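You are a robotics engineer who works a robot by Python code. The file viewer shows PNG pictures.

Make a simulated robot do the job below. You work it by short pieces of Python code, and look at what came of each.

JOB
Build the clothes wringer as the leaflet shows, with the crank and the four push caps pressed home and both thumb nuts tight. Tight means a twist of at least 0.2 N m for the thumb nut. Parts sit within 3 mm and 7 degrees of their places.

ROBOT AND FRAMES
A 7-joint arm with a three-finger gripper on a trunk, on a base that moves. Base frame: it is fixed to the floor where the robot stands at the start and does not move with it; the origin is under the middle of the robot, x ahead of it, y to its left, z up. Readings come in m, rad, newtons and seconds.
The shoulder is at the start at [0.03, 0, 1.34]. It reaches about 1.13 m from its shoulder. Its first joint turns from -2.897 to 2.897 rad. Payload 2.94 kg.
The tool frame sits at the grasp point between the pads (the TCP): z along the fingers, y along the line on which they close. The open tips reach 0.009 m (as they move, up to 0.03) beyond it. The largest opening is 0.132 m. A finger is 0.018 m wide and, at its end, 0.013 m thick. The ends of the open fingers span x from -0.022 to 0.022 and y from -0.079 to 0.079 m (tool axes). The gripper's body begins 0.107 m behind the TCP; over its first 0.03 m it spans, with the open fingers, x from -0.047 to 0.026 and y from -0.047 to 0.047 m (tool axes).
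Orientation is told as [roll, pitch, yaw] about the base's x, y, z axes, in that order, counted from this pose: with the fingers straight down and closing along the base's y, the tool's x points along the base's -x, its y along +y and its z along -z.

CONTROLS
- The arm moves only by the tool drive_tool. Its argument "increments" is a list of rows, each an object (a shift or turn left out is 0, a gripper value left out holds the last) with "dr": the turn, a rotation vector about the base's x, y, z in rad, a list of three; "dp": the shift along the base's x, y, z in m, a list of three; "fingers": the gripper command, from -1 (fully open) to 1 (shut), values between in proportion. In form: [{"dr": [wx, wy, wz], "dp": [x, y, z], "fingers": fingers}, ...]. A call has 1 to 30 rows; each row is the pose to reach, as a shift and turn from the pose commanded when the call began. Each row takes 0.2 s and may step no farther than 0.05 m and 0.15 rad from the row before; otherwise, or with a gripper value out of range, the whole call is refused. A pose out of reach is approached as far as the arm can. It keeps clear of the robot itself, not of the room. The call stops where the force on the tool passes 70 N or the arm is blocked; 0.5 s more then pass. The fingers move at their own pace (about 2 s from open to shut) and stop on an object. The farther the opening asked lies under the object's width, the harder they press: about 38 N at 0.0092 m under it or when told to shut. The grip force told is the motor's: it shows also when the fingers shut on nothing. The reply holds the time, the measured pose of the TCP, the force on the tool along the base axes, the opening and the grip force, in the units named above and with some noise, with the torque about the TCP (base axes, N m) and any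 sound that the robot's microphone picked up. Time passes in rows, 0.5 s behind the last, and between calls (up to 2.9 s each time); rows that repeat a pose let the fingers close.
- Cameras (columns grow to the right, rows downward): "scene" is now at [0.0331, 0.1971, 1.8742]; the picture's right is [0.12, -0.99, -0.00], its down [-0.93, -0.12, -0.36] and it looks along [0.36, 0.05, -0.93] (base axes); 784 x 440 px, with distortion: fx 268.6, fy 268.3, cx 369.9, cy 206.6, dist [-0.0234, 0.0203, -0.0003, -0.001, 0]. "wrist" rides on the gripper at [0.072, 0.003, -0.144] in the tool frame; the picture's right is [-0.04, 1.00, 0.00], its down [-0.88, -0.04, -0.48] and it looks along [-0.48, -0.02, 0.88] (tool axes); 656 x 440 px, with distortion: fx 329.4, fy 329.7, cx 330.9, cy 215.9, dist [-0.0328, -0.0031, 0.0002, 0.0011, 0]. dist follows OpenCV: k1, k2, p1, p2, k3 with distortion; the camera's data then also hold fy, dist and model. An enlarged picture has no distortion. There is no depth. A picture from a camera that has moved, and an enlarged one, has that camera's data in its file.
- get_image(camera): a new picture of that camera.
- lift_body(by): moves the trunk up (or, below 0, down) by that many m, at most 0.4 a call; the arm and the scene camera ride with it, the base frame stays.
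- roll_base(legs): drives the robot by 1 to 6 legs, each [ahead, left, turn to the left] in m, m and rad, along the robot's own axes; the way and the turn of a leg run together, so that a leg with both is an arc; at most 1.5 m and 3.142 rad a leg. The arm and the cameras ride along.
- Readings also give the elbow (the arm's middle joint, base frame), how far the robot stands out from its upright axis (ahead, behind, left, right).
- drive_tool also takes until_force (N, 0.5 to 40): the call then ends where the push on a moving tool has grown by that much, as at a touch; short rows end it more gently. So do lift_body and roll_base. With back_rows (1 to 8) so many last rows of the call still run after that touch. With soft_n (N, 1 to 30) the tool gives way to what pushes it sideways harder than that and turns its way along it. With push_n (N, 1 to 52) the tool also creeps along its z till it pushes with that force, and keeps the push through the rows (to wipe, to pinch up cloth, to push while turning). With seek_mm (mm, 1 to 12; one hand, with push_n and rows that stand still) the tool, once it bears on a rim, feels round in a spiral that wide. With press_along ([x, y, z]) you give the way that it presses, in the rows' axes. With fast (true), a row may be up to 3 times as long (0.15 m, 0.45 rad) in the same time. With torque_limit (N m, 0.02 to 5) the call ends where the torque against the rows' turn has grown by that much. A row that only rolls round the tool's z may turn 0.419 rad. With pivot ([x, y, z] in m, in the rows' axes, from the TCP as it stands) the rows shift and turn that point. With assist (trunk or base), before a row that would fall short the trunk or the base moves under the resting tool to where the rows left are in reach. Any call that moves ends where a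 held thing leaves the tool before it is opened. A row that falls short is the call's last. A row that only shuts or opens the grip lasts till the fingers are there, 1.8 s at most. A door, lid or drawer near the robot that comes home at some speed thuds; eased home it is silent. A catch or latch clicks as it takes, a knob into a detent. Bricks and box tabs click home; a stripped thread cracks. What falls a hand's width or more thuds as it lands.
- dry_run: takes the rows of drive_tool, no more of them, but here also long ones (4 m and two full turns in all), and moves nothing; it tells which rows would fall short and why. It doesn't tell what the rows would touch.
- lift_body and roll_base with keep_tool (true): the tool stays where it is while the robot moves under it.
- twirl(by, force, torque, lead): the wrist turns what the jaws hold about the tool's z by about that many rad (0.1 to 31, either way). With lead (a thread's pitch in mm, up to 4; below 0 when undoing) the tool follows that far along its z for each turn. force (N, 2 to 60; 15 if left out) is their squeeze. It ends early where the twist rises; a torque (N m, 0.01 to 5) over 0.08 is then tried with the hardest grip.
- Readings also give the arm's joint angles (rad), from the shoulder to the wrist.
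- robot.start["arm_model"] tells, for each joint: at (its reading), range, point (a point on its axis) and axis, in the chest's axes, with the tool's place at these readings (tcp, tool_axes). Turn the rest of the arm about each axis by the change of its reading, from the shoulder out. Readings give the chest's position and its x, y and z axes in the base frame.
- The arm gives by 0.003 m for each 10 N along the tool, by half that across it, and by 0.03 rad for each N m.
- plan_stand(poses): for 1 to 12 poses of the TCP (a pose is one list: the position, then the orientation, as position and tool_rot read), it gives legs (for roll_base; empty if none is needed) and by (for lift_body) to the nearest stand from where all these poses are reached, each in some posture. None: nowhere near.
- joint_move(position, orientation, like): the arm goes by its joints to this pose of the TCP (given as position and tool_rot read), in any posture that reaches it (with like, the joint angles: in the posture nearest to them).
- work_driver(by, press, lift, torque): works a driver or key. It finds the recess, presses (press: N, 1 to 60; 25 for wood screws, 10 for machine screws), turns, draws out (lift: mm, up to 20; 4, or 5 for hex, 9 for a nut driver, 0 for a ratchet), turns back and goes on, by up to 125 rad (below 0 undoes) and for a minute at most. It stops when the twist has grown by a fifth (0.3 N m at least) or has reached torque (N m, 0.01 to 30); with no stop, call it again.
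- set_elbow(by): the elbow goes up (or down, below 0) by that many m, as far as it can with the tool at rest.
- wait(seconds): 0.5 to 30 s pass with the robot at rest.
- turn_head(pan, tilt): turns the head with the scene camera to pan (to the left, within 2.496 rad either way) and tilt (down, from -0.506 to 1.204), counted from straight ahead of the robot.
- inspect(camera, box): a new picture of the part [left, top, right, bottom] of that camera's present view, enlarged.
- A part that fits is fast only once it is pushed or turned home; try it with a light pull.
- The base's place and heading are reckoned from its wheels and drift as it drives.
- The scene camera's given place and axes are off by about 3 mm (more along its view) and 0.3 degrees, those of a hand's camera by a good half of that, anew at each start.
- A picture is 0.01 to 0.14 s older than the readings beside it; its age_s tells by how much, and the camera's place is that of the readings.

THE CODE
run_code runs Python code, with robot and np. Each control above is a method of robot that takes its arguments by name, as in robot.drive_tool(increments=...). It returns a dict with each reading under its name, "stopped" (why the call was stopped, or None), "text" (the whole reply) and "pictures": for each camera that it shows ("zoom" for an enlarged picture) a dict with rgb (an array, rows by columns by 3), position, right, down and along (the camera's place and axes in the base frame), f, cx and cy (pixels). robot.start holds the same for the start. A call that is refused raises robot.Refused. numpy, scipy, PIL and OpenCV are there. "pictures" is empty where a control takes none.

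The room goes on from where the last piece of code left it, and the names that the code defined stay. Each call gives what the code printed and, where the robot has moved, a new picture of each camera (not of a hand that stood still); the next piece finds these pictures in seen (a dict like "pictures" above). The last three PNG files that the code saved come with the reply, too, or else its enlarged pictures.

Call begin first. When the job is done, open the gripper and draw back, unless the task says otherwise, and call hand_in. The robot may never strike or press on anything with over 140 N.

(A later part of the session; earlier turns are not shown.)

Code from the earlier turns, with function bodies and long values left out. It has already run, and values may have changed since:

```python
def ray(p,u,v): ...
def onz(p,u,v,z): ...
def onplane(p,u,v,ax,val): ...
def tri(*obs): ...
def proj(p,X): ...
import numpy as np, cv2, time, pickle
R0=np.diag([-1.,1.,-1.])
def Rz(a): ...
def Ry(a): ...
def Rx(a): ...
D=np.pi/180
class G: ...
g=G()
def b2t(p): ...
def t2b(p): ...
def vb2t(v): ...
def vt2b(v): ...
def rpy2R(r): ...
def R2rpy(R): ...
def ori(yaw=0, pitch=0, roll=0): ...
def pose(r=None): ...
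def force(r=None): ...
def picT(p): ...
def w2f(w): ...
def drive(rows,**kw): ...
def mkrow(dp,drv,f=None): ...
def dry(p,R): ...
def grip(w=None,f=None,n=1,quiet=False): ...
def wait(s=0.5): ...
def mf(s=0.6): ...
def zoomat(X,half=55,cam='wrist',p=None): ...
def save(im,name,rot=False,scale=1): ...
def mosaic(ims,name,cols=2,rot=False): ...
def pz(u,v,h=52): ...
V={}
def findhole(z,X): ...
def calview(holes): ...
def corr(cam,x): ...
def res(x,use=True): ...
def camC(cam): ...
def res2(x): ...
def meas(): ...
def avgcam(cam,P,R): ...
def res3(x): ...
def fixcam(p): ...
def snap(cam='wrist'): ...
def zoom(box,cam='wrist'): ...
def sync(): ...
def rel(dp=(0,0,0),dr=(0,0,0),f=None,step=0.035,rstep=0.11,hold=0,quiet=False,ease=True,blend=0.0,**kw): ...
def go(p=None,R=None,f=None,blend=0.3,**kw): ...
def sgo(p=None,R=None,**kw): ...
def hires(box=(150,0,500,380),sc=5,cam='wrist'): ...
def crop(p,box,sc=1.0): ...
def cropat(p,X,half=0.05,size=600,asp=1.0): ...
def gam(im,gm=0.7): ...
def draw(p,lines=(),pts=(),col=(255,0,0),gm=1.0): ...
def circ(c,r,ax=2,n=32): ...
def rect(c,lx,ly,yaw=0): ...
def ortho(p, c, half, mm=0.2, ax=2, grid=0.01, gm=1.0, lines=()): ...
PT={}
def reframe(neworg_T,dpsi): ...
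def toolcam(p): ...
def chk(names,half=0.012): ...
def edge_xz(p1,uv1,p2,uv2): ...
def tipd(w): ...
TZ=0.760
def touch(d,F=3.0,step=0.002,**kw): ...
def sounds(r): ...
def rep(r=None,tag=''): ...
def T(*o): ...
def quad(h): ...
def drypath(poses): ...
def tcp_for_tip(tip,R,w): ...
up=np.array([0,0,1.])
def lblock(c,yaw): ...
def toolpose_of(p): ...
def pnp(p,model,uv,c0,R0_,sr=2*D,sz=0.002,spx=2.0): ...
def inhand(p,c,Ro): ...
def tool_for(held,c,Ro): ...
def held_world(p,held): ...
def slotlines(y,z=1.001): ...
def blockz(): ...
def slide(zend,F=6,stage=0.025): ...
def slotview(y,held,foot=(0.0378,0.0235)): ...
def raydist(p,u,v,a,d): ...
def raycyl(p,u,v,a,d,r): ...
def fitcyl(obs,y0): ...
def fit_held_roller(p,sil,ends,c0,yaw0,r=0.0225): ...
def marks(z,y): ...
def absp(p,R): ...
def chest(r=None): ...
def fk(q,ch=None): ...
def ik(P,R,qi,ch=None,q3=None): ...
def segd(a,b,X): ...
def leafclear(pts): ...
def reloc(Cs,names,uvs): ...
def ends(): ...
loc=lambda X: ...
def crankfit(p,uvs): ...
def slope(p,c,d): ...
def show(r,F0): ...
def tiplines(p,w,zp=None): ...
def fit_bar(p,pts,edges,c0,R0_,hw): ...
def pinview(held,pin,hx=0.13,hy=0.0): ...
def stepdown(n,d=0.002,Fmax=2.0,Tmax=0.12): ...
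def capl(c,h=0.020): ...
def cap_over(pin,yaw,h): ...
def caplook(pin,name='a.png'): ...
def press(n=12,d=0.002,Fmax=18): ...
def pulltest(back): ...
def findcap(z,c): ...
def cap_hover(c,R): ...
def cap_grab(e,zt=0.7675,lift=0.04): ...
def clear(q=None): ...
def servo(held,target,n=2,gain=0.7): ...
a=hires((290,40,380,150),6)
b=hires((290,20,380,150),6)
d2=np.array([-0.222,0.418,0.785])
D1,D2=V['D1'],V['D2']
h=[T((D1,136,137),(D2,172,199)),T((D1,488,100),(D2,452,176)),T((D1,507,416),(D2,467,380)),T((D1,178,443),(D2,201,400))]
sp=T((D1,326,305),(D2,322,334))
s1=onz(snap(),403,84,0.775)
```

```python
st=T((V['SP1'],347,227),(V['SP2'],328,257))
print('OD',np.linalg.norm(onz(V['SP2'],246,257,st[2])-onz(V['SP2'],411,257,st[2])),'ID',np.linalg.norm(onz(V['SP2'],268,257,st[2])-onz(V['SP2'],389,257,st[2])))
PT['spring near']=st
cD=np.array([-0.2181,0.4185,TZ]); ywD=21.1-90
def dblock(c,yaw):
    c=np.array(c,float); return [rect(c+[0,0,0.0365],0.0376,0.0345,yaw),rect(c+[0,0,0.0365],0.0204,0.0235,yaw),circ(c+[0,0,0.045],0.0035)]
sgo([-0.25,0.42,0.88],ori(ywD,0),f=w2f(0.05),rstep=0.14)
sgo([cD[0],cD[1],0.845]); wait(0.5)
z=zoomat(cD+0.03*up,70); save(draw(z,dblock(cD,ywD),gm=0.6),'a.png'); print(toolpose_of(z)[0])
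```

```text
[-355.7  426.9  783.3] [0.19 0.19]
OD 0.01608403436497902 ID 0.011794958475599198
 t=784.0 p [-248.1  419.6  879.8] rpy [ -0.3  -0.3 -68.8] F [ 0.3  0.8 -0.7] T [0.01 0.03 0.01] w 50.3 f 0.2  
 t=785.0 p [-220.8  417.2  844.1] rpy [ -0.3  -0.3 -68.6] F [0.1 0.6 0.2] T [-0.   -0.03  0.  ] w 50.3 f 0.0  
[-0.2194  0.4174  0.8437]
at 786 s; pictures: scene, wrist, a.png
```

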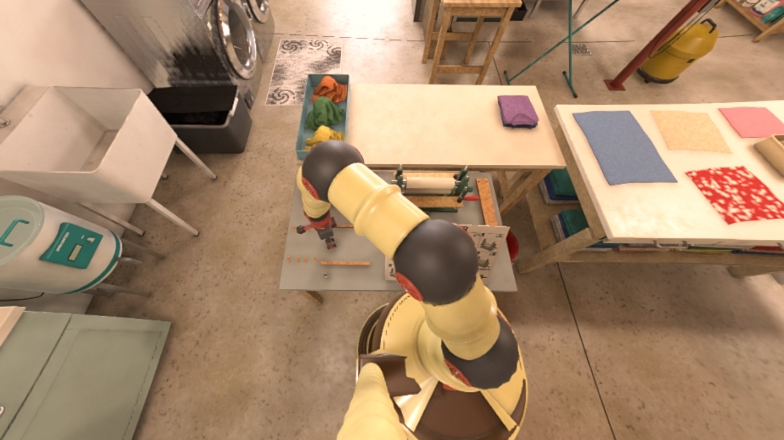

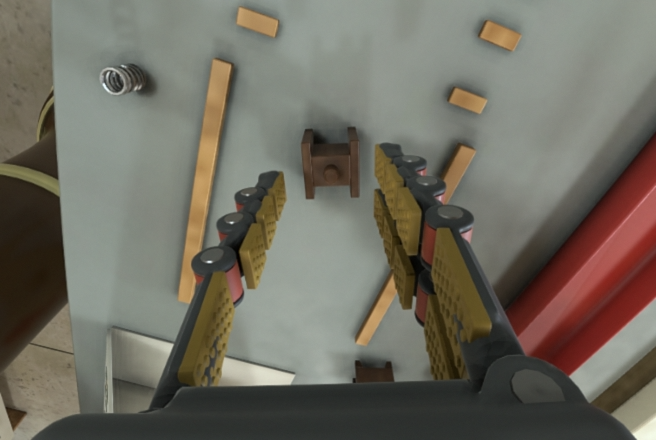

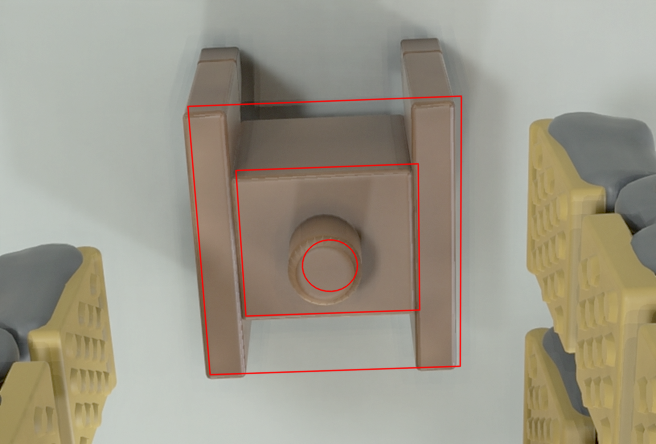

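```python
e=Rz(ywD*D)@np.array([0.0008,-0.0006,0])+cD-toolpose_of(z)[0]; e[2]=0
r=rel(e*0.8+[0,0,0.814-g.cmd[0][2]],until_force=4,step=0.004,ease=False)
assert not r['stopped']
grip(0.024,n=2); Pgr=g.cmd[0].copy()
sgo(g.cmd[0]+0.05*up,step=0.015); wait(0.5)
P,_=pose(); z=zoomat(P-0.02*up,65); P,R=toolpose_of(z); c=P+(TZ-0.814)*up; V['G3']=z
save(draw(z,dblock(c,ywD),gm=0.6),'a.png',scale=1.5)
```

```text
t=787.7 p [-218.1  417.8  812.3] rpy [ -0.3  -0.3 -68.6] F [0.  0.8 0.1] T [ 0.01 -0.    0.  ] w 50.3 f 0.0  
 t=789.0 p [-218.2  417.7  812.4] rpy [ -0.3  -0.3 -68.6] F [ 0.3 -0.3 -0.9] T [-0.    0.05 -0.04] w 34.8 f 37.2  mean force: [0.2, 0.05, 0.25]
 t=790.5 p [-216.9  418.6  862.3] rpy [ -0.3  -0.3 -68.6] F [-0.3 -0.1  0.5] T [ 0.01 -0.    0.01] w 34.8 f 37.1
at 791 s; pictures: scene, wrist, a.png
```

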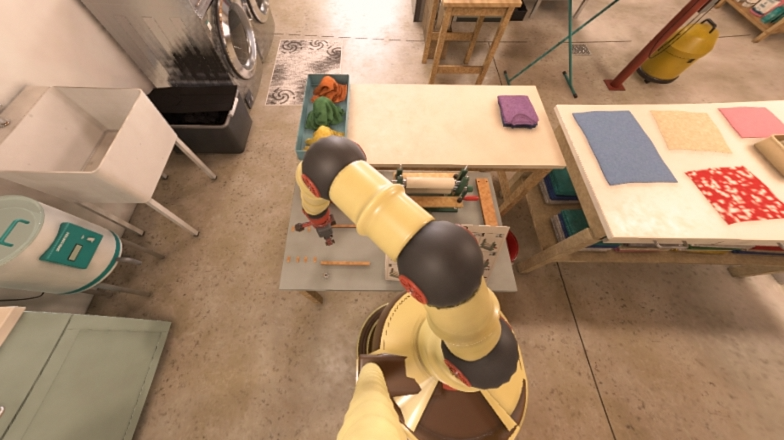

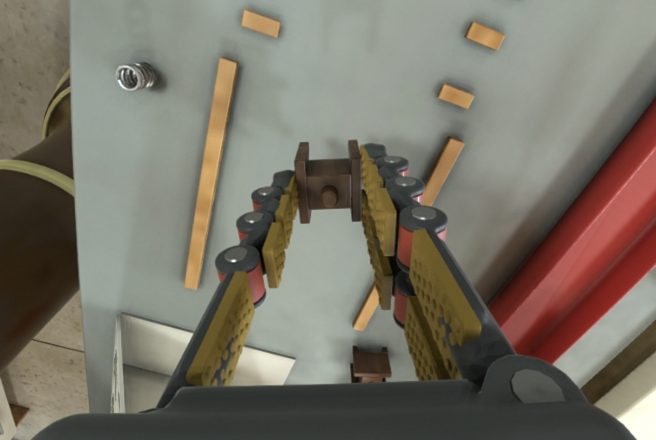

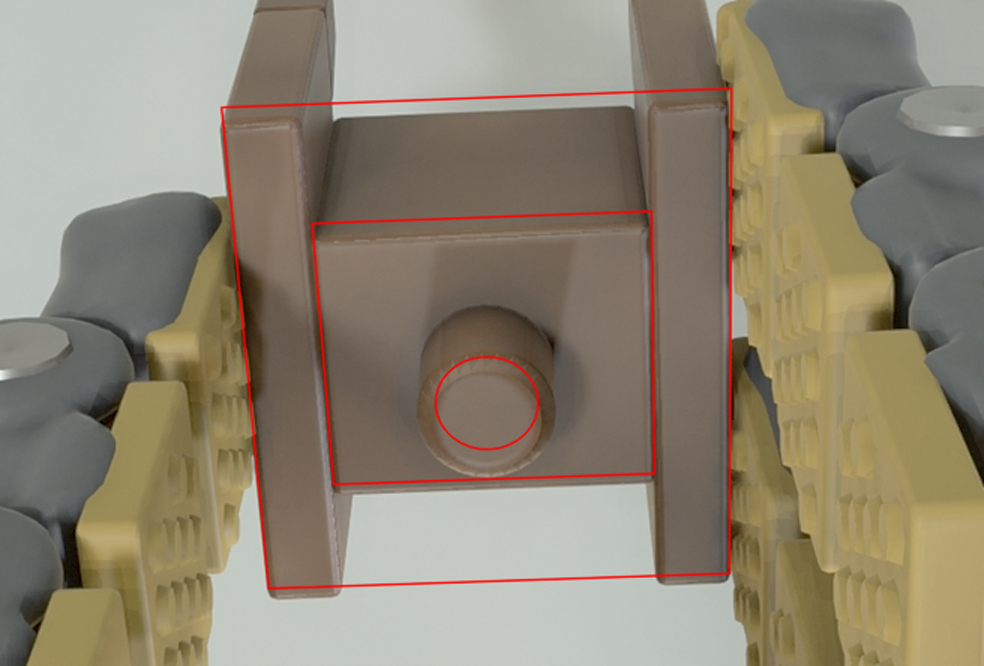

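```python
DBM=[[0.0188,0.0173,0.0365],[0.0188,-0.0173,0.0365],[-0.0188,-0.0173,0.0365],[-0.0188,0.0173,0.0365],[0,0,0.045],[-0.0102,-0.01175,0.01],[-0.0102,0.01175,0.01]]
uv=np.array([(729,582),(269,598),(221,126),(727,103),(487,418),(333,120),(634,106)])/1.5
cb,Rb=pnp(V['G3'],DBM,uv,c+0.0013*up,Rz(ywD*D),sz=0.0008)
held=inhand(V['G3'],cb,Rb); print(held[0])
Pp,Rp=tool_for(held,[0,-0.13,1.0],np.eye(3)); print(Pp,R2rpy(Rp)/D)
sgo([-0.21,0.41,1.12]); sgo([Pp[0],Pp[1],1.12],Rp)
sgo(Pp+0.04*up,step=0.02); wait(0.5)
z,cb=slotview(-0.13,held)
```

```text
pnp shift mm [ 0.48 -1.6  -1.61] rot deg [-0.55 -0.12  0.33] rms px 1.52
[-0.0014  0.0002  0.0543]
[-0.0011 -0.13    1.0543] [-0.2264  0.2712 -0.1666]
 t=793.5 p [-211.2  409.8 1122.7] rpy [ -0.2  -0.3 -68.6] F [-1.2  0.1  0.3] T [-0.02 -0.01  0.01] w 34.8 f 36.9  
 t=798.5 p [  -2.7 -129.5 1119.7] rpy [-0.2  0.4 -0.5] F [ 0.2 -1.2 -0.8] T [ 0.    0.   -0.03] w 34.8 f 36.7  
 t=799.4 p [  -0.  -129.9 1094.9] rpy [-0.2  0.4 -0.5] F [ 0.3 -0.3 -0.2] T [ 0.03 -0.    0.02] w 34.8 f 37.3  
part est [ 0.0004 -0.1299  1.0402]
at 800 s; pictures: scene, wrist, a.png
```

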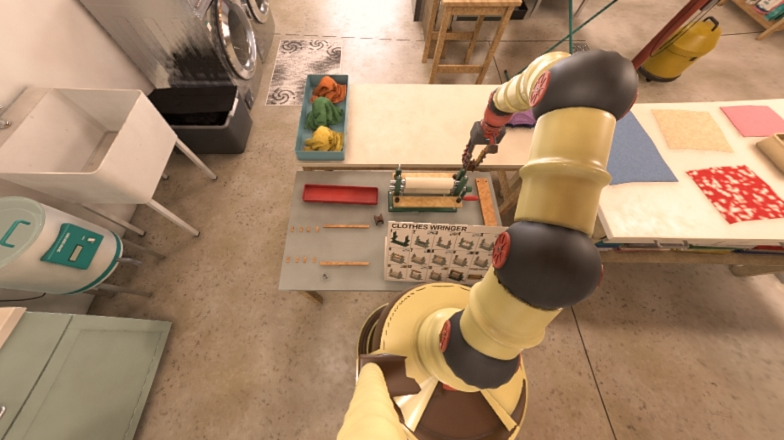

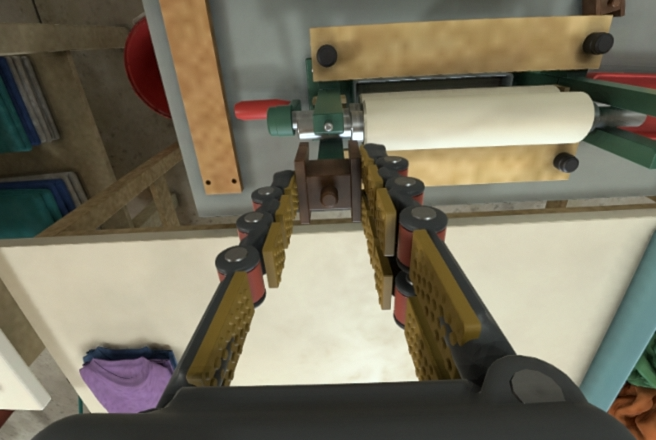

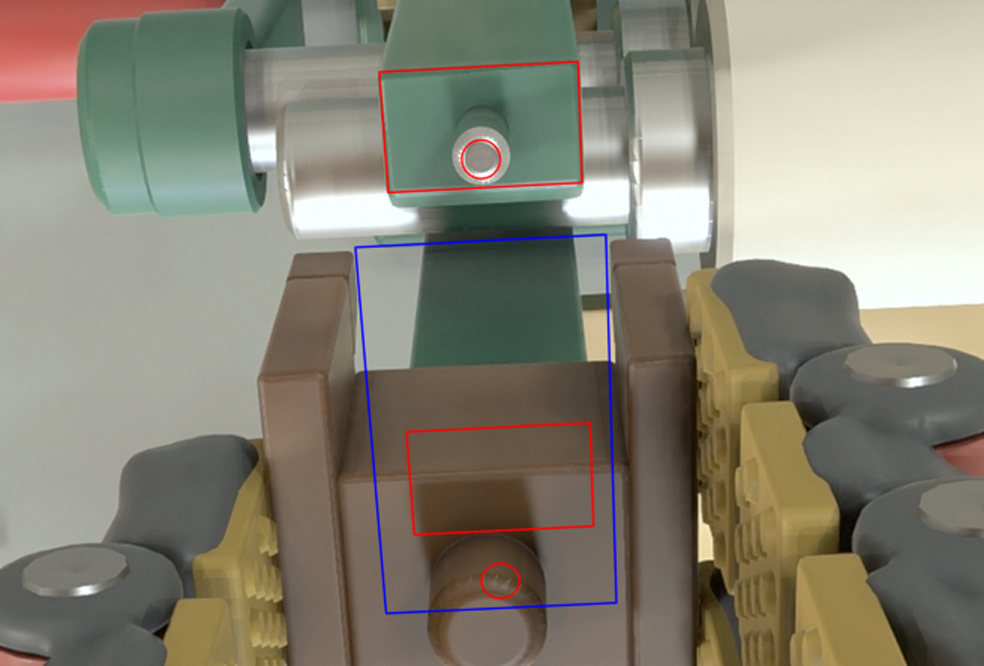

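```python
rel([0.0002,0,-0.034],step=0.008,quiet=True); servo(held,[0.0003,-0.130],gain=0.5)
r=slide(0.94,F=5,stage=0.022)
if not r['stopped']:
    touch([0,0,-0.011],F=4,step=0.001); print(blockz(), mf())
s_=snap('scene'); b=zoomat([0,-0.12,0.94],18,'scene',s_); save(gam(b['rgb']),'a.png')
```

```text
servo err [0.2 1.6] z 1005.1
  servo err [-0.2  0.6] z 1006.0
 t=804.6 p [  -0.2 -129.4 1037.1] rpy [-0.2  0.4 -0.5] F [-0.3 -0.7 -0.3] T [-0.06  0.01 -0.03] w 34.8 f 36.9  
   part [   0.8 -129.5  982.8] [0.29, 0.553, 0.574, 1.337, -0.007, 0.677, -0.265]
 t=806.2 p [  -0.9 -129.4 1016.1] rpy [-0.2  0.4 -0.5] F [ 0.6 -0.6 -0.6] T [-0.02 -0.03 -0.03] w 34.8 f 37.1  
   part [   0.1 -129.5  961.8] [0.291, 0.585, 0.585, 1.323, -0.005, 0.651, -0.269]
 t=807.8 p [   0.  -128.7  991.9] rpy [-0.2  0.4 -0.5] F [-0.8 -0.3 -0.1] T [ 0.02 -0.   -0.02] w 34.8 f 36.6  
   part [   1.1 -128.7  937.6] [0.29, 0.625, 0.592, 1.302, -0.007, 0.623, -0.267]
 t=810.9 p [   1.  -128.7  984.3] rpy [-0.2  0.4 -0.5] F [-0.1 -0.2  0. ] T [-0.01  0.   -0.03] w 34.8 f 37.1 stopped in row 11: TOUCH 
[ 0.002  -0.1288  0.93  ] [-0.1287  0.0187 -0.16  ]
at 811 s; pictures: scene, wrist, a.png
```

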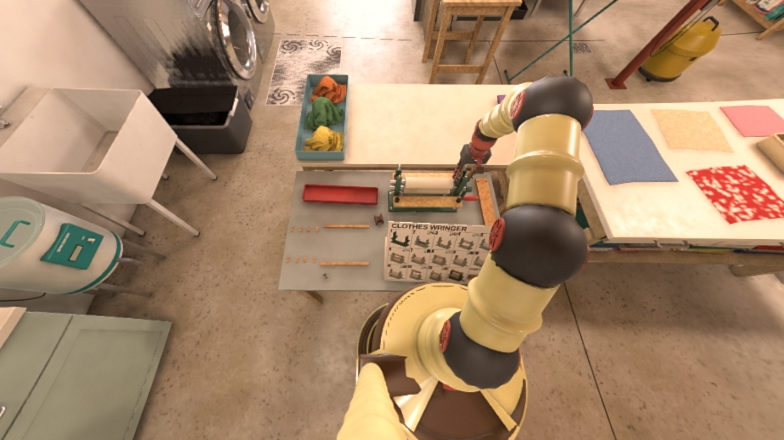

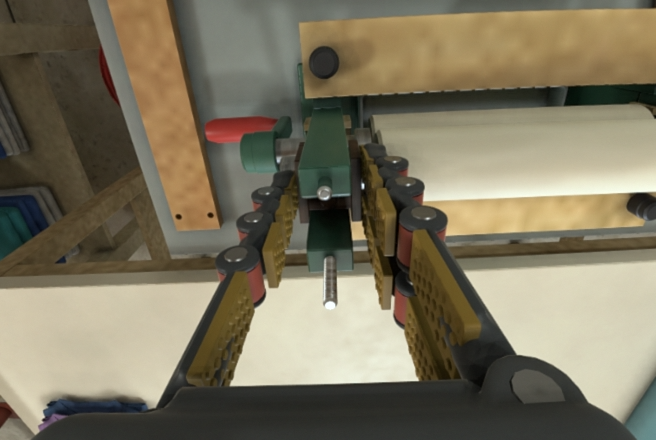

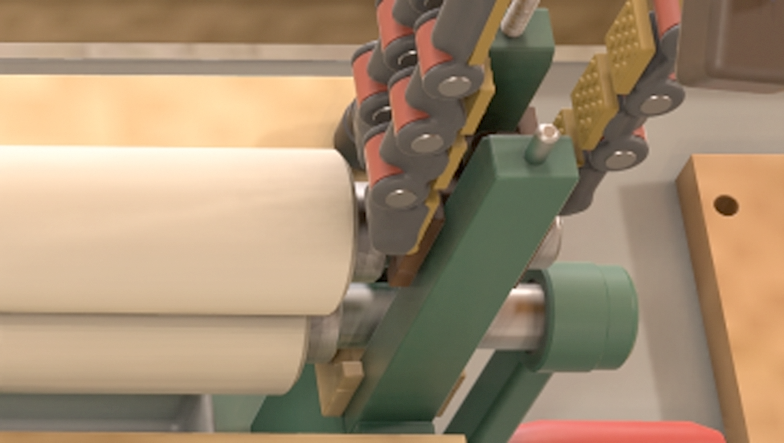

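```python
r=drive([mkrow([0,-0.0008,0],[0,0,0],w2f(0.040))]*4); g.cmd[0]=g.cmd[0]+[0,-0.0008,0]; rep()
rel([0,0,0.025],step=0.005,quiet=True); sgo([0,-0.13,1.09],f=w2f(0.09),step=0.025)
sgo([0.0,-0.06,1.09],ori(90,0),rstep=0.14); wait(0.5); V['E1']=zoomat([0,-0.13,0.975],55)
sgo([0.0,-0.16,1.09],ori(90,0)); wait(0.5); V['E2']=zoomat([0,-0.13,0.975],55)
mosaic([gam(V['E1']['rgb'],0.6),gam(V['E2']['rgb'],0.6)],'a.png')
```

```text
t=812.6 p [   0.1 -129.5  984.9] rpy [-0.2  0.5 -0.5] F [-0.4  0.9 -0.9] T [-0.   -0.01 -0.02] w 39.7 f 0.0  mean force: [-0.13, -0.11, 0.1]
 t=815.9 p [  -0.7 -130.2 1091.4] rpy [-0.2  0.4 -0.5] F [-0.3 -0.6  0.2] T [ 0.02 -0.   -0.03] w 90.4 f 0.0  
 t=819.3 p [  -0.1  -59.5 1090.1] rpy [ 0.   0.1 90.2] F [-0.1  0.2  0.6] T [-0.01 -0.01  0.02] w 90.4 f 0.0  
 t=821.5 p [  -2.6 -162.2 1090.9] rpy [ 0.3 -0.1 90.1] F [0.1 0.4 0.1] T [-0.03  0.    0.04] w 90.4 f 0.0
at 822 s; pictures: scene, wrist, a.png
```

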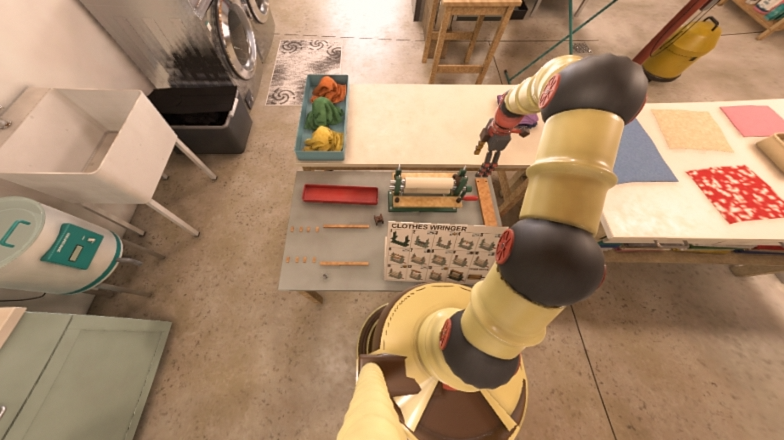

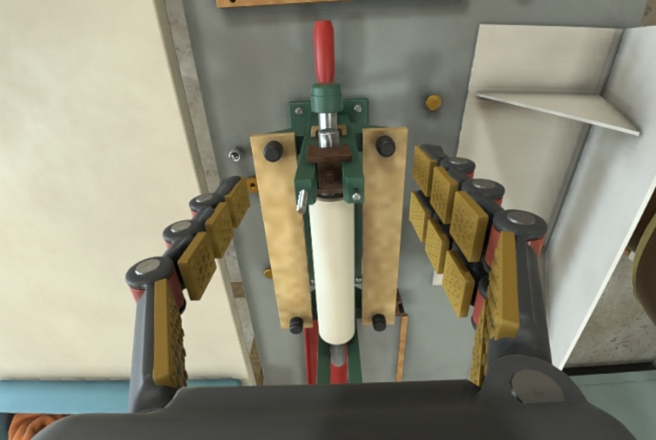

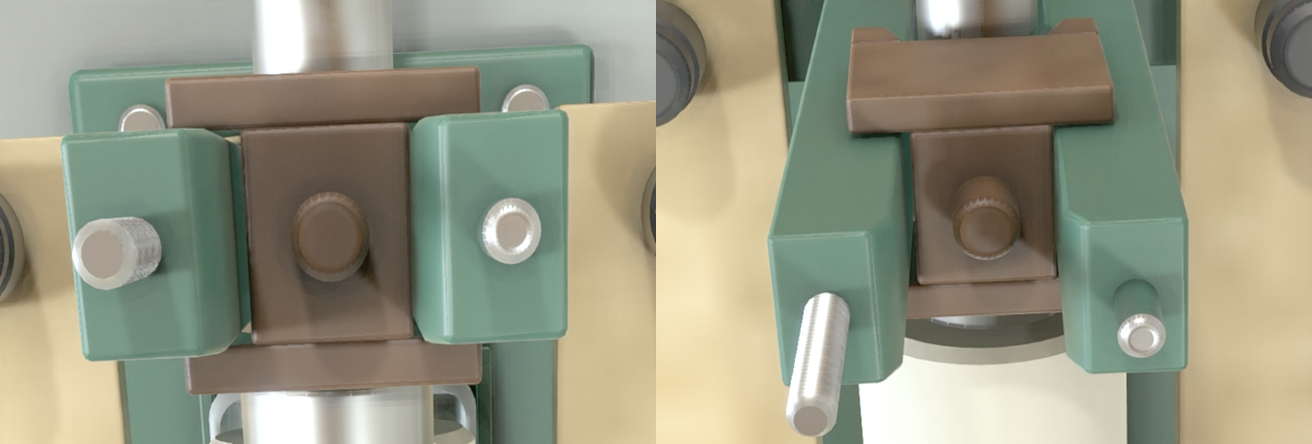

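```python
E1,E2=V['E1'],V['E2']
spR=T((E1,330,237),(E2,330,231)); dw=T((E1,513,231),(E2,485,339)); sd=T((E1,101,254),(E2,155,420))
print('flange',T((E1,166,80),(E2,191,99)),T((E1,479,67),(E2,457,87)),'post',T((E1,567,110),(E2,531,220)))
d1=np.array([-0.101,0.2055,TZ])
sgo([-0.12,0.23,1.10],ori(18,0),rstep=0.14,f=w2f(0.05)); wait(0.5)
z=zoomat(d1+0.03*up,40); V['D3']=z; save(gam(z['rgb'],0.6),'a.png')
```

```text
[  -0.4 -128.8  974.8] [0.16 0.16]
[ -19.7 -129.  1012.9] [0.1 0.1]
[  20.5 -128.9 1031.1] [0.23 0.23]
[  18.6 -146.2  966.1] [0.17 0.17]
[ -19.2 -146.1  965.2] [0.24 0.24]
[ -26.4 -139.9 1001.1] [0.21 0.21]
flange [ 0.0186 -0.1462  0.9661] [-0.0192 -0.1461  0.9652] post [-0.0264 -0.1399  1.0011]
 t=825.9 p [-118.   229.8 1099.2] rpy [ 0.2 -0.1 18.1] F [-0.5 -0.1 -0.1] T [0.01 0.01 0.04] w 50.2 f 0.1
at 826 s; pictures: scene, wrist, a.png
```

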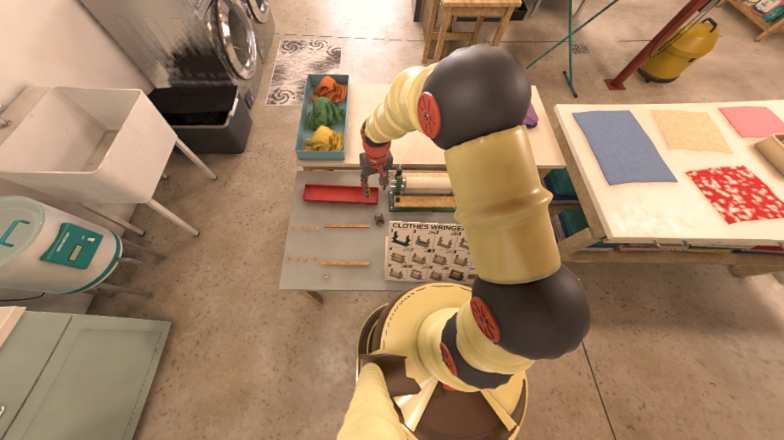

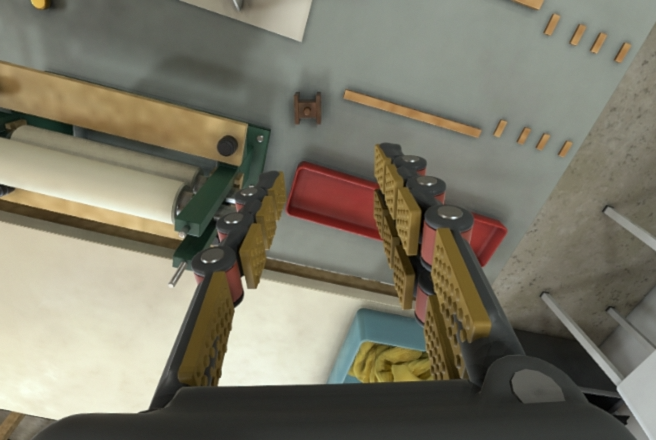

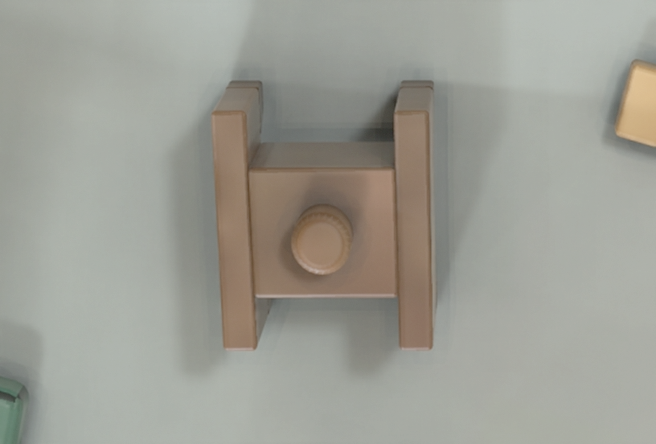

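```python
PT['spigot R']=spR+np.array([-0.0004,-0.001,0.0005])
cb,Rb=pnp(V['D3'],DBM[:5],[(432,348),(224,349),(212,112),(429,112),(322,247)],d1,Rz(17*D),sz=0.0005,sr=3*D)
yw=R2rpy(Rb@R0)[2]/D; print(cb,yw); cD=np.array([cb[0],cb[1],TZ]); ywD=yw
sgo([cD[0],cD[1]+0.008,0.92],ori(yw,0),step=0.025); sgo([cD[0],cD[1],0.845],step=0.02); wait(0.5); print(clear())
z=zoomat(cD+0.03*up,70); save(draw(z,dblock(cD,ywD),gm=0.6),'a.png'); print(toolpose_of(z)[0])
```

```text
pnp shift mm [-1.12 -1.39 -0.02] rot deg [-1.23  2.24 -1.5 ] rms px 0.49
[-0.1021  0.2041  0.76  ] 15.483337680370218
 t=828.9 p [-102.4  212.7  920.6] rpy [ 0.3  0.  15.7] F [-0.   0.5 -0.5] T [-0.02 -0.02  0.02] w 50.2 f 0.0  
 t=830.5 p [-103.4  202.7  844.6] rpy [ 0.3  0.  15.7] F [ 0.1 -0.4 -0.4] T [ 0.01 -0.    0.  ] w 50.2 f 0.0  
[np.float64(0.134), np.float64(0.117)]
[-0.104   0.2034  0.8453]
at 831 s; pictures: scene, wrist, a.png
```

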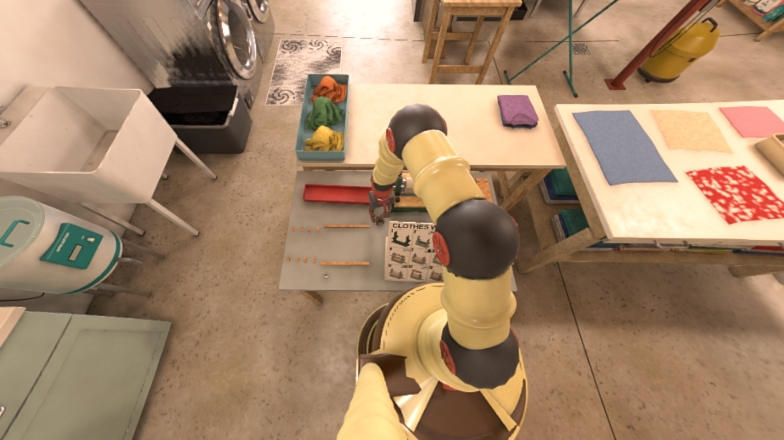

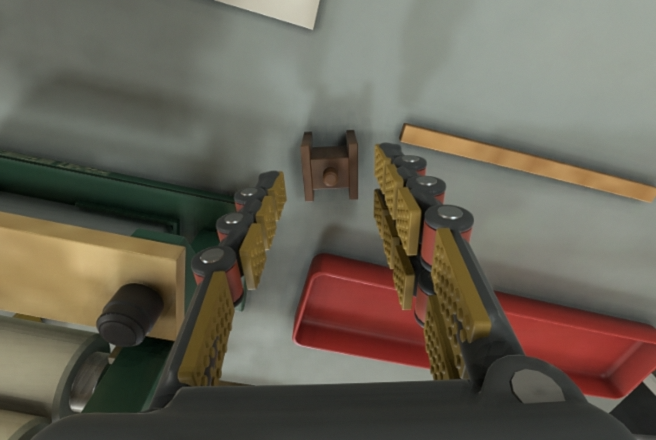

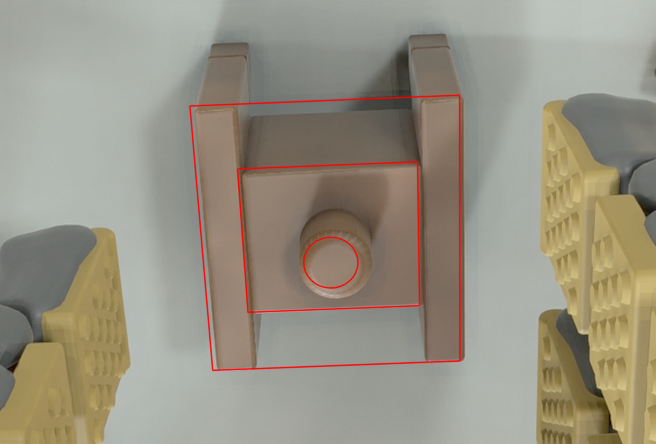

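```python
e=Rz(ywD*D)@np.array([0.0,0.0005,0])+cD-toolpose_of(z)[0]; e[2]=0
r=rel(e*0.7+[0,0,0.815-g.cmd[0][2]],until_force=4,step=0.004,ease=False)
assert not r['stopped']
grip(0.024,n=2); Pgr=g.cmd[0].copy()
sgo(g.cmd[0]+0.05*up,step=0.015); sgo([cD[0],cD[1]+0.005,1.11]); wait(0.5)
P,_=pose(); z=zoomat(P-0.028*up,65); P,R=toolpose_of(z); c=P+(-0.055)*up; V['G4']=z
save(draw(z,dblock(c,ywD),gm=0.6),'a.png',scale=1.5)
```

```text
t=833.0 p [-102.2  204.5  814.2] rpy [ 0.3  0.  15.7] F [-1.   0.9 -0.1] T [ 0.01  0.03 -0.01] w 50.2 f 0.1  
 t=834.1 p [-102.2  204.3  814.4] rpy [ 0.2  0.1 15.7] F [-0.8 -0.1 -0.6] T [0.03 0.01 0.  ] w 34.9 f 37.0  mean force: [0.09, 0.11, 0.02]
 t=835.7 p [-102.2  202.3  865.2] rpy [ 0.2  0.1 15.7] F [ 0.1  0.9 -0.5] T [ 0.05  0.02 -0.02] w 34.9 f 37.3  
 t=837.9 p [-102.3  210.6 1110.7] rpy [ 0.2  0.1 15.7] F [-1.2 -0.  -0.3] T [-0.06  0.02 -0.04] w 34.9 f 37.2
at 838 s; pictures: scene, wrist, a.png
```

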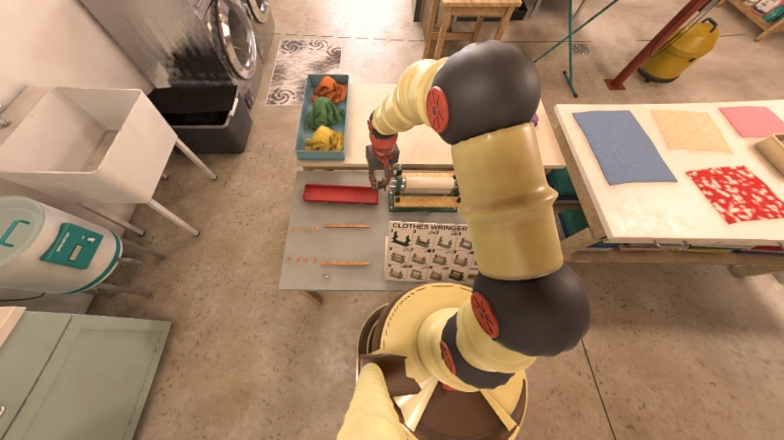

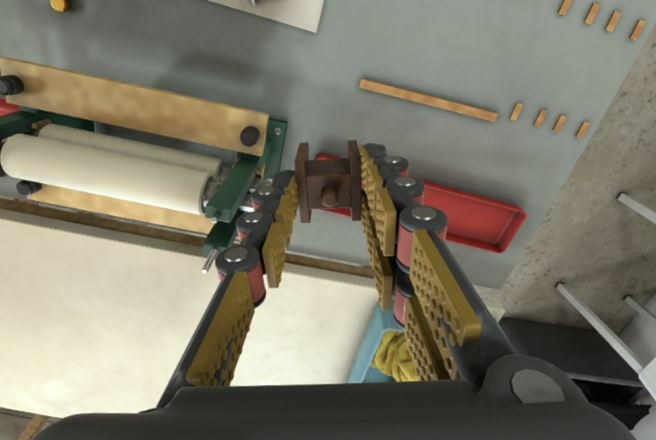

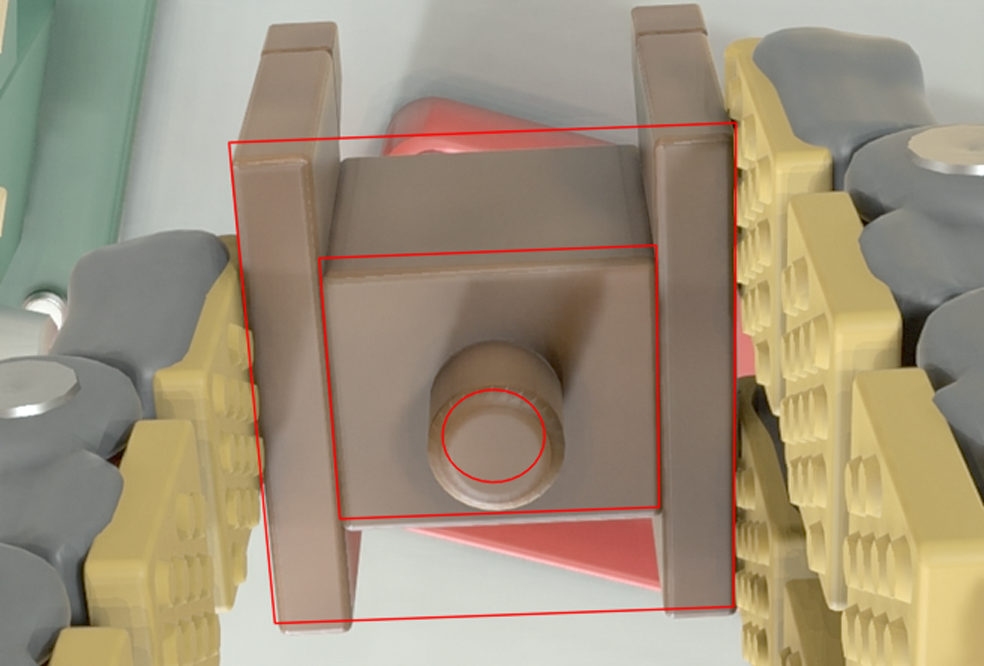

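```python
uv=np.array([(736,614),(279,632),(236,161),(733,139),(497,452),(341,158),(638,145)])/1.5
cb,Rb=pnp(V['G4'],DBM,uv,c,Rz(ywD*D),sz=0.0004,spx=3)
held=inhand(V['G4'],cb,Rb); print(held[0])
Pp,Rp=tool_for(held,[0,0.13,1.0],np.eye(3)); print(Pp,R2rpy(Rp)/D)
sgo([Pp[0],Pp[1],1.11],Rp)
sgo(Pp+0.04*up,step=0.02); wait(0.5)
z,cb=slotview(0.13,held)
rel([0,0,-0.034],step=0.008,quiet=True); servo(held,[0.0,0.130],gain=0.5)
r=slide(0.937,F=5,stage=0.023)
if not r['stopped']:
    touch([0,0,-0.012],F=4,step=0.001); print(blockz(), mf())
s_=snap('scene'); b=zoomat([0,0.12,0.94],18,'scene',s_); save(gam(b['rgb']),'b.png')
```

```text
pnp shift mm [ 1.6   0.53 -0.32] rot deg [-0.03 -0.53  0.22] rms px 2.02
[-0.0018 -0.0001  0.0553]
[-0.0012  0.1298  1.0553] [0.378  0.605  0.0294]
 t=840.2 p [  -1.1  129.9 1110.6] rpy [ 0.1  0.5 -0.1] F [ 0.2 -0.2 -0.1] T [-0.03 -0.01 -0.01] w 34.9 f 37.5  
 t=840.9 p [   0.6  129.9 1094.7] rpy [ 0.1  0.6 -0.1] F [ 0.2  0.3 -1. ] T [-0.02 -0.01  0.  ] w 34.9 f 37.3  
part est [0.0015 0.1302 1.0403]
  servo err [-0.6  0.7] z 1005.2
  servo err [ 0.6 -0.5] z 1006.4
 t=845.5 p [  -0.4  131.9 1037.4] rpy [ 0.1  0.6 -0.1] F [ 0.3  0.4 -0.3] T [-0.01  0.03 -0.02] w 34.9 f 37.4  
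   part [  0.8 131.9 982.1] [-0.126, 0.51, 0.597, 1.388, 0.007, 0.653, 0.133]
 t=847.1 p [  -1.4  130.2 1015.3] rpy [ 0.1  0.5 -0.1] F [-1.1  0.6  0.6] T [-0.03 -0.02 -0.02] w 34.9 f 37.3  
   part [ -0.1 130.2 960. ] [-0.124, 0.541, 0.609, 1.375, 0.007, 0.618, 0.131]
 t=848.7 p [ -1.  130.4 991.8] rpy [ 0.1  0.5 -0.1] F [-1.3  0.3 -0.7] T [-0.01 -0.01  0.  ] w 34.9 f 37.7  
   part [  0.3 130.3 936.5] [-0.124, 0.579, 0.621, 1.356, 0.007, 0.588, 0.131]
 t=851.2 p [ -1.3 130.3 986.1] rpy [ 0.1  0.5 -0.1] F [-0.1  0.4  0.1] T [-0.01 -0.04  0.  ] w 34.9 f 37.3 stopped in row 10: TOUCH 
[0.     0.1303 0.9308] [-0.1203 -0.0634 -0.28  ]
at 852 s; pictures: scene, wrist, a.png, b.png
```

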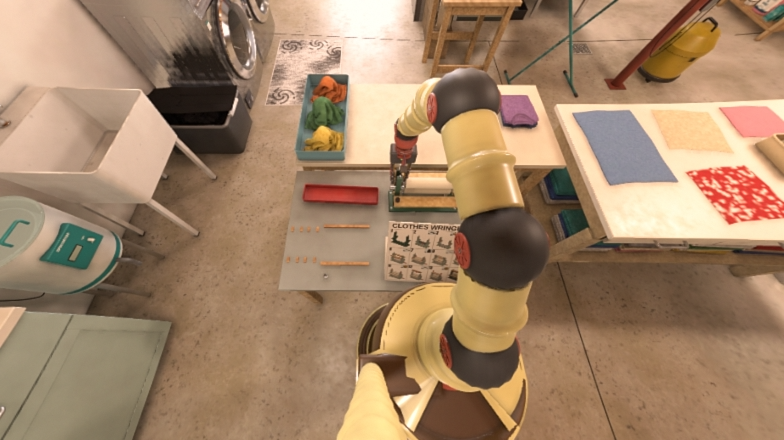

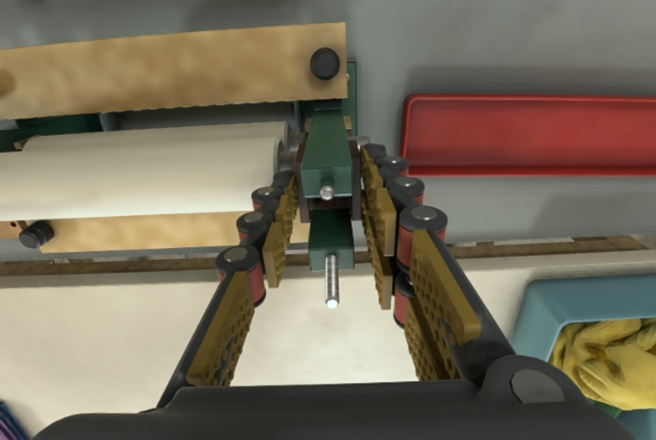

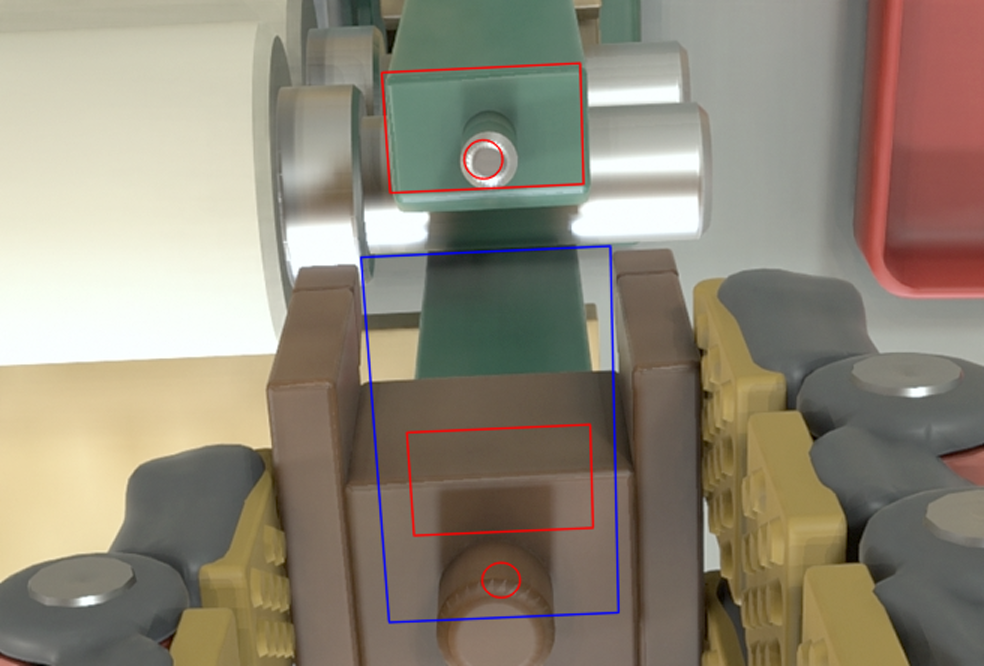

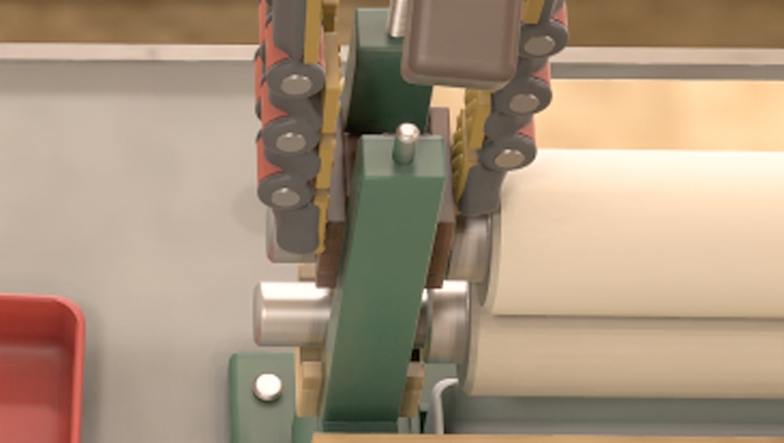

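```python
r=drive([mkrow([0,0.0008,0],[0,0,0],w2f(0.040))]*4); g.cmd[0]=g.cmd[0]+[0,0.0008,0]; rep()
rel([0,0,0.025],step=0.005,quiet=True); sgo([0,0.13,1.09],f=w2f(0.09),step=0.025)
sgo([0.0,0.065,1.09],ori(-90,0),rstep=0.14); wait(0.5); V['E3']=zoomat([0,0.13,0.975],55)
sgo([0.0,0.17,1.09]); wait(0.5); V['E4']=zoomat([0,0.13,0.975],55)
mosaic([gam(V['E3']['rgb'],0.6),gam(V['E4']['rgb'],0.6)],'a.png')
```

```text
t=853.2 p [ -1.9 130.9 986.7] rpy [ 0.1  0.6 -0.1] F [0.3 1.2 0.4] T [ 0.    0.01 -0.03] w 40.0 f 0.0  mean force: [0.13, 0.01, 0.17]
 t=856.6 p [   0.2  130.2 1089.6] rpy [ 0.4  0.6 -0.1] F [ 0.4 -1.1 -0.4] T [-0.   -0.01  0.  ] w 89.9 f 0.1  
 t=859.9 p [  -0.7   65.9 1090.4] rpy [ -0.1   0.1 -90.1] F [ 1.  -0.2 -0.7] T [-0.01 -0.04  0.02] w 89.9 f 0.1  
 t=861.7 p [   0.5  170.  1090.8] rpy [ -0.3   0.1 -90. ] F [-0.1  0.1 -0.4] T [-0.03 -0.02 -0.02] w 89.9 f 0.0
at 862 s; pictures: scene, wrist, a.png
```

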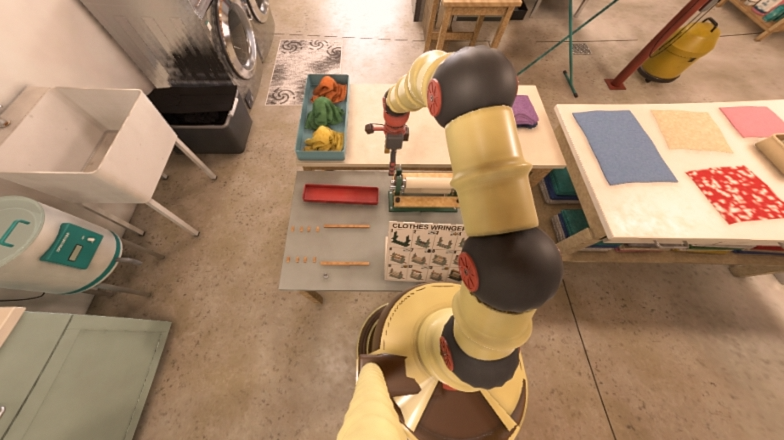

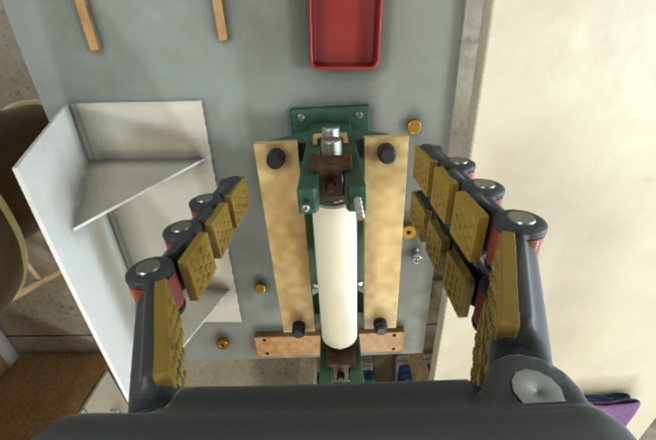

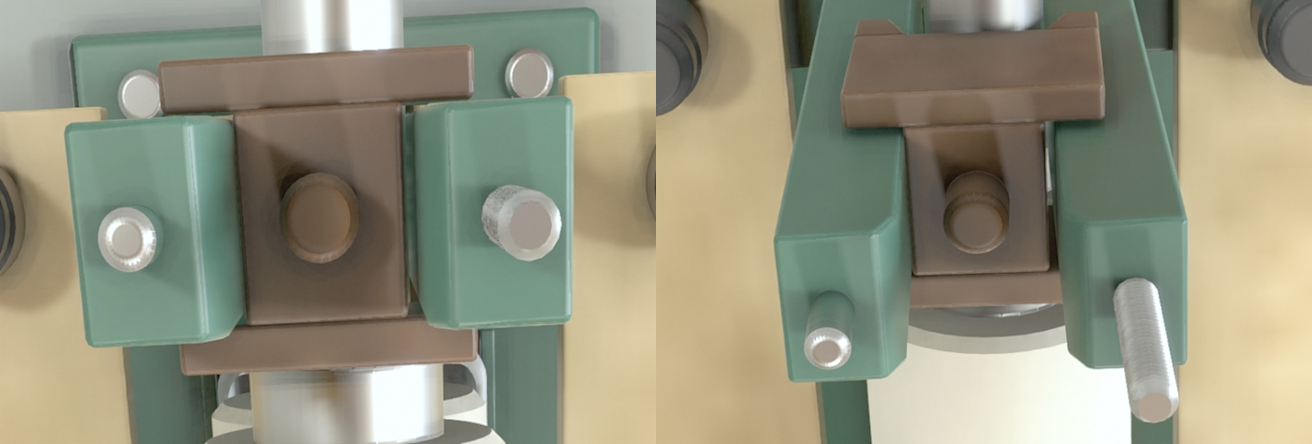

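```python
E3,E4=V['E3'],V['E4']
spL=T((E3,320,220),(E4,320,223)); dw=T((E3,127,240),(E4,170,351)); sd=T((E3,530,227),(E4,498,407))
print('flange',T((E3,160,63),(E4,186,95)),T((E3,474,46),(E4,449,84)))
PT['spigot L']=spL-((dw-PT['L dowel'])+(sd-PT['L stud']))/2; print(PT['spigot L'],PT['spigot R'])
s1=PT['spring near']
sgo([-0.2,0.36,1.10],ori(0,0),rstep=0.14,f=w2f(0.015)); sgo([-0.355,0.36,0.81],step=0.03,quiet=True)
sgo([-0.355,0.36,0.796],step=0.005,quiet=True); F0=mf()
for i in range(9):
    r=rel([0,0,-0.0012],hold=2,quiet=True); P,F=show(r,F0); print('    cmd z',g.cmd[0][2],'cam',toolpose_of(snap())[0][2])
    if F[2]>4: break
rel([0,0,0.04],step=0.015); sync()
sgo([s1[0],s1[1],0.828],ori(0,0),f=w2f(0.028),step=0.02); wait(0.5)
def springl(top,h=0.023): 
    t=np.array(top,float); return [circ(t,0.008),circ(t,0.0059),circ(t-h*up,0.008)]
z=zoomat(s1-0.008*up,45); save(draw(z,springl(s1)),'a.png'); print(toolpose_of(z)[0])
```

```text
[ -1.2 130.6 976.5] [0.14 0.14]
[ -20.2  130.8 1015.3] [0.18 0.18]
[  19.6  130.8 1033.4] [0.03 0.03]
[-19.5 147.9 968.5] [0.2 0.2]
[ 18.  147.9 968.8] [0.05 0.05]
flange [-0.0195  0.1479  0.9685] [0.018  0.1479 0.9688]
[-0.0008  0.1298  0.9748] [-0.0008 -0.1298  0.9753]
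 t=865.4 p [-198.5  360.6 1100.2] rpy [ 0.  -0.1  0.1] F [-0.5 -0.2 -0.3] T [-0.02 -0.01  0.  ] w 14.8 f 0.0  
[-355.5  360.1  795.6] [-0.4  0.3 -0.2] [-0.03  0.    0.02] 0.0148 []
    cmd z 0.79483 cam 0.7956922717044624
[-356.6  360.8  793.3] [ 0.  -0.  -0.4] [ 0.03  0.02 -0.01] 0.0148 []
    cmd z 0.7936300000000001 cam 0.7939992060868253
[-356.3  360.6  793.1] [-0.3 -0.1 -0.4] [0.   0.01 0.04] 0.0148 []
    cmd z 0.7924300000000001 cam 0.7936981329093179
[-355.9  361.3  792.1] [-0.3 -0.1 -0.4] [ 0.01 -0.    0.01] 0.0148 []
    cmd z 0.7912300000000001 cam 0.792937100872912
[-355.7  359.3  790.3] [-0.4  0.5 -0.3] [-0.02 -0.01  0.  ] 0.0148 []
    cmd z 0.7900300000000001 cam 0.7906043173664147
[-355.8  362.3  789.2] [-0.8  0.2 -0.2] [-0.03  0.02 -0.02] 0.0148 []
    cmd z 0.7888300000000001 cam 0.7895573001117461
[-354.8  361.2  789. ] [-1.2 -0.4  2.1] [0.   0.07 0.01] 0.0148 []
    cmd z 0.7876300000000002 cam 0.7893139000536225
[-354.8  361.2  789. ] [-0.9 -0.1  4.5] [-0.    0.06 -0.03] 0.0148 []
    cmd z 0.7864300000000002 cam 0.7892666816726724
 t=877.5 p [-356.6  359.7  826.2] rpy [ 0.1 -0.1 -0.1] F [-0.1  0.1  0.1] T [-0.02 -0.01 -0.02] w 14.8 f 0.1  
 t=879.1 p [-357.   427.3  828.4] rpy [-0.   0.1 -0.1] F [-0.2  0.3 -0.4] T [-0.01 -0.02 -0.01] w 28.0 f 0.1  
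[-0.357   0.428   0.8288]
at 880 s; pictures: scene, wrist, a.png
```

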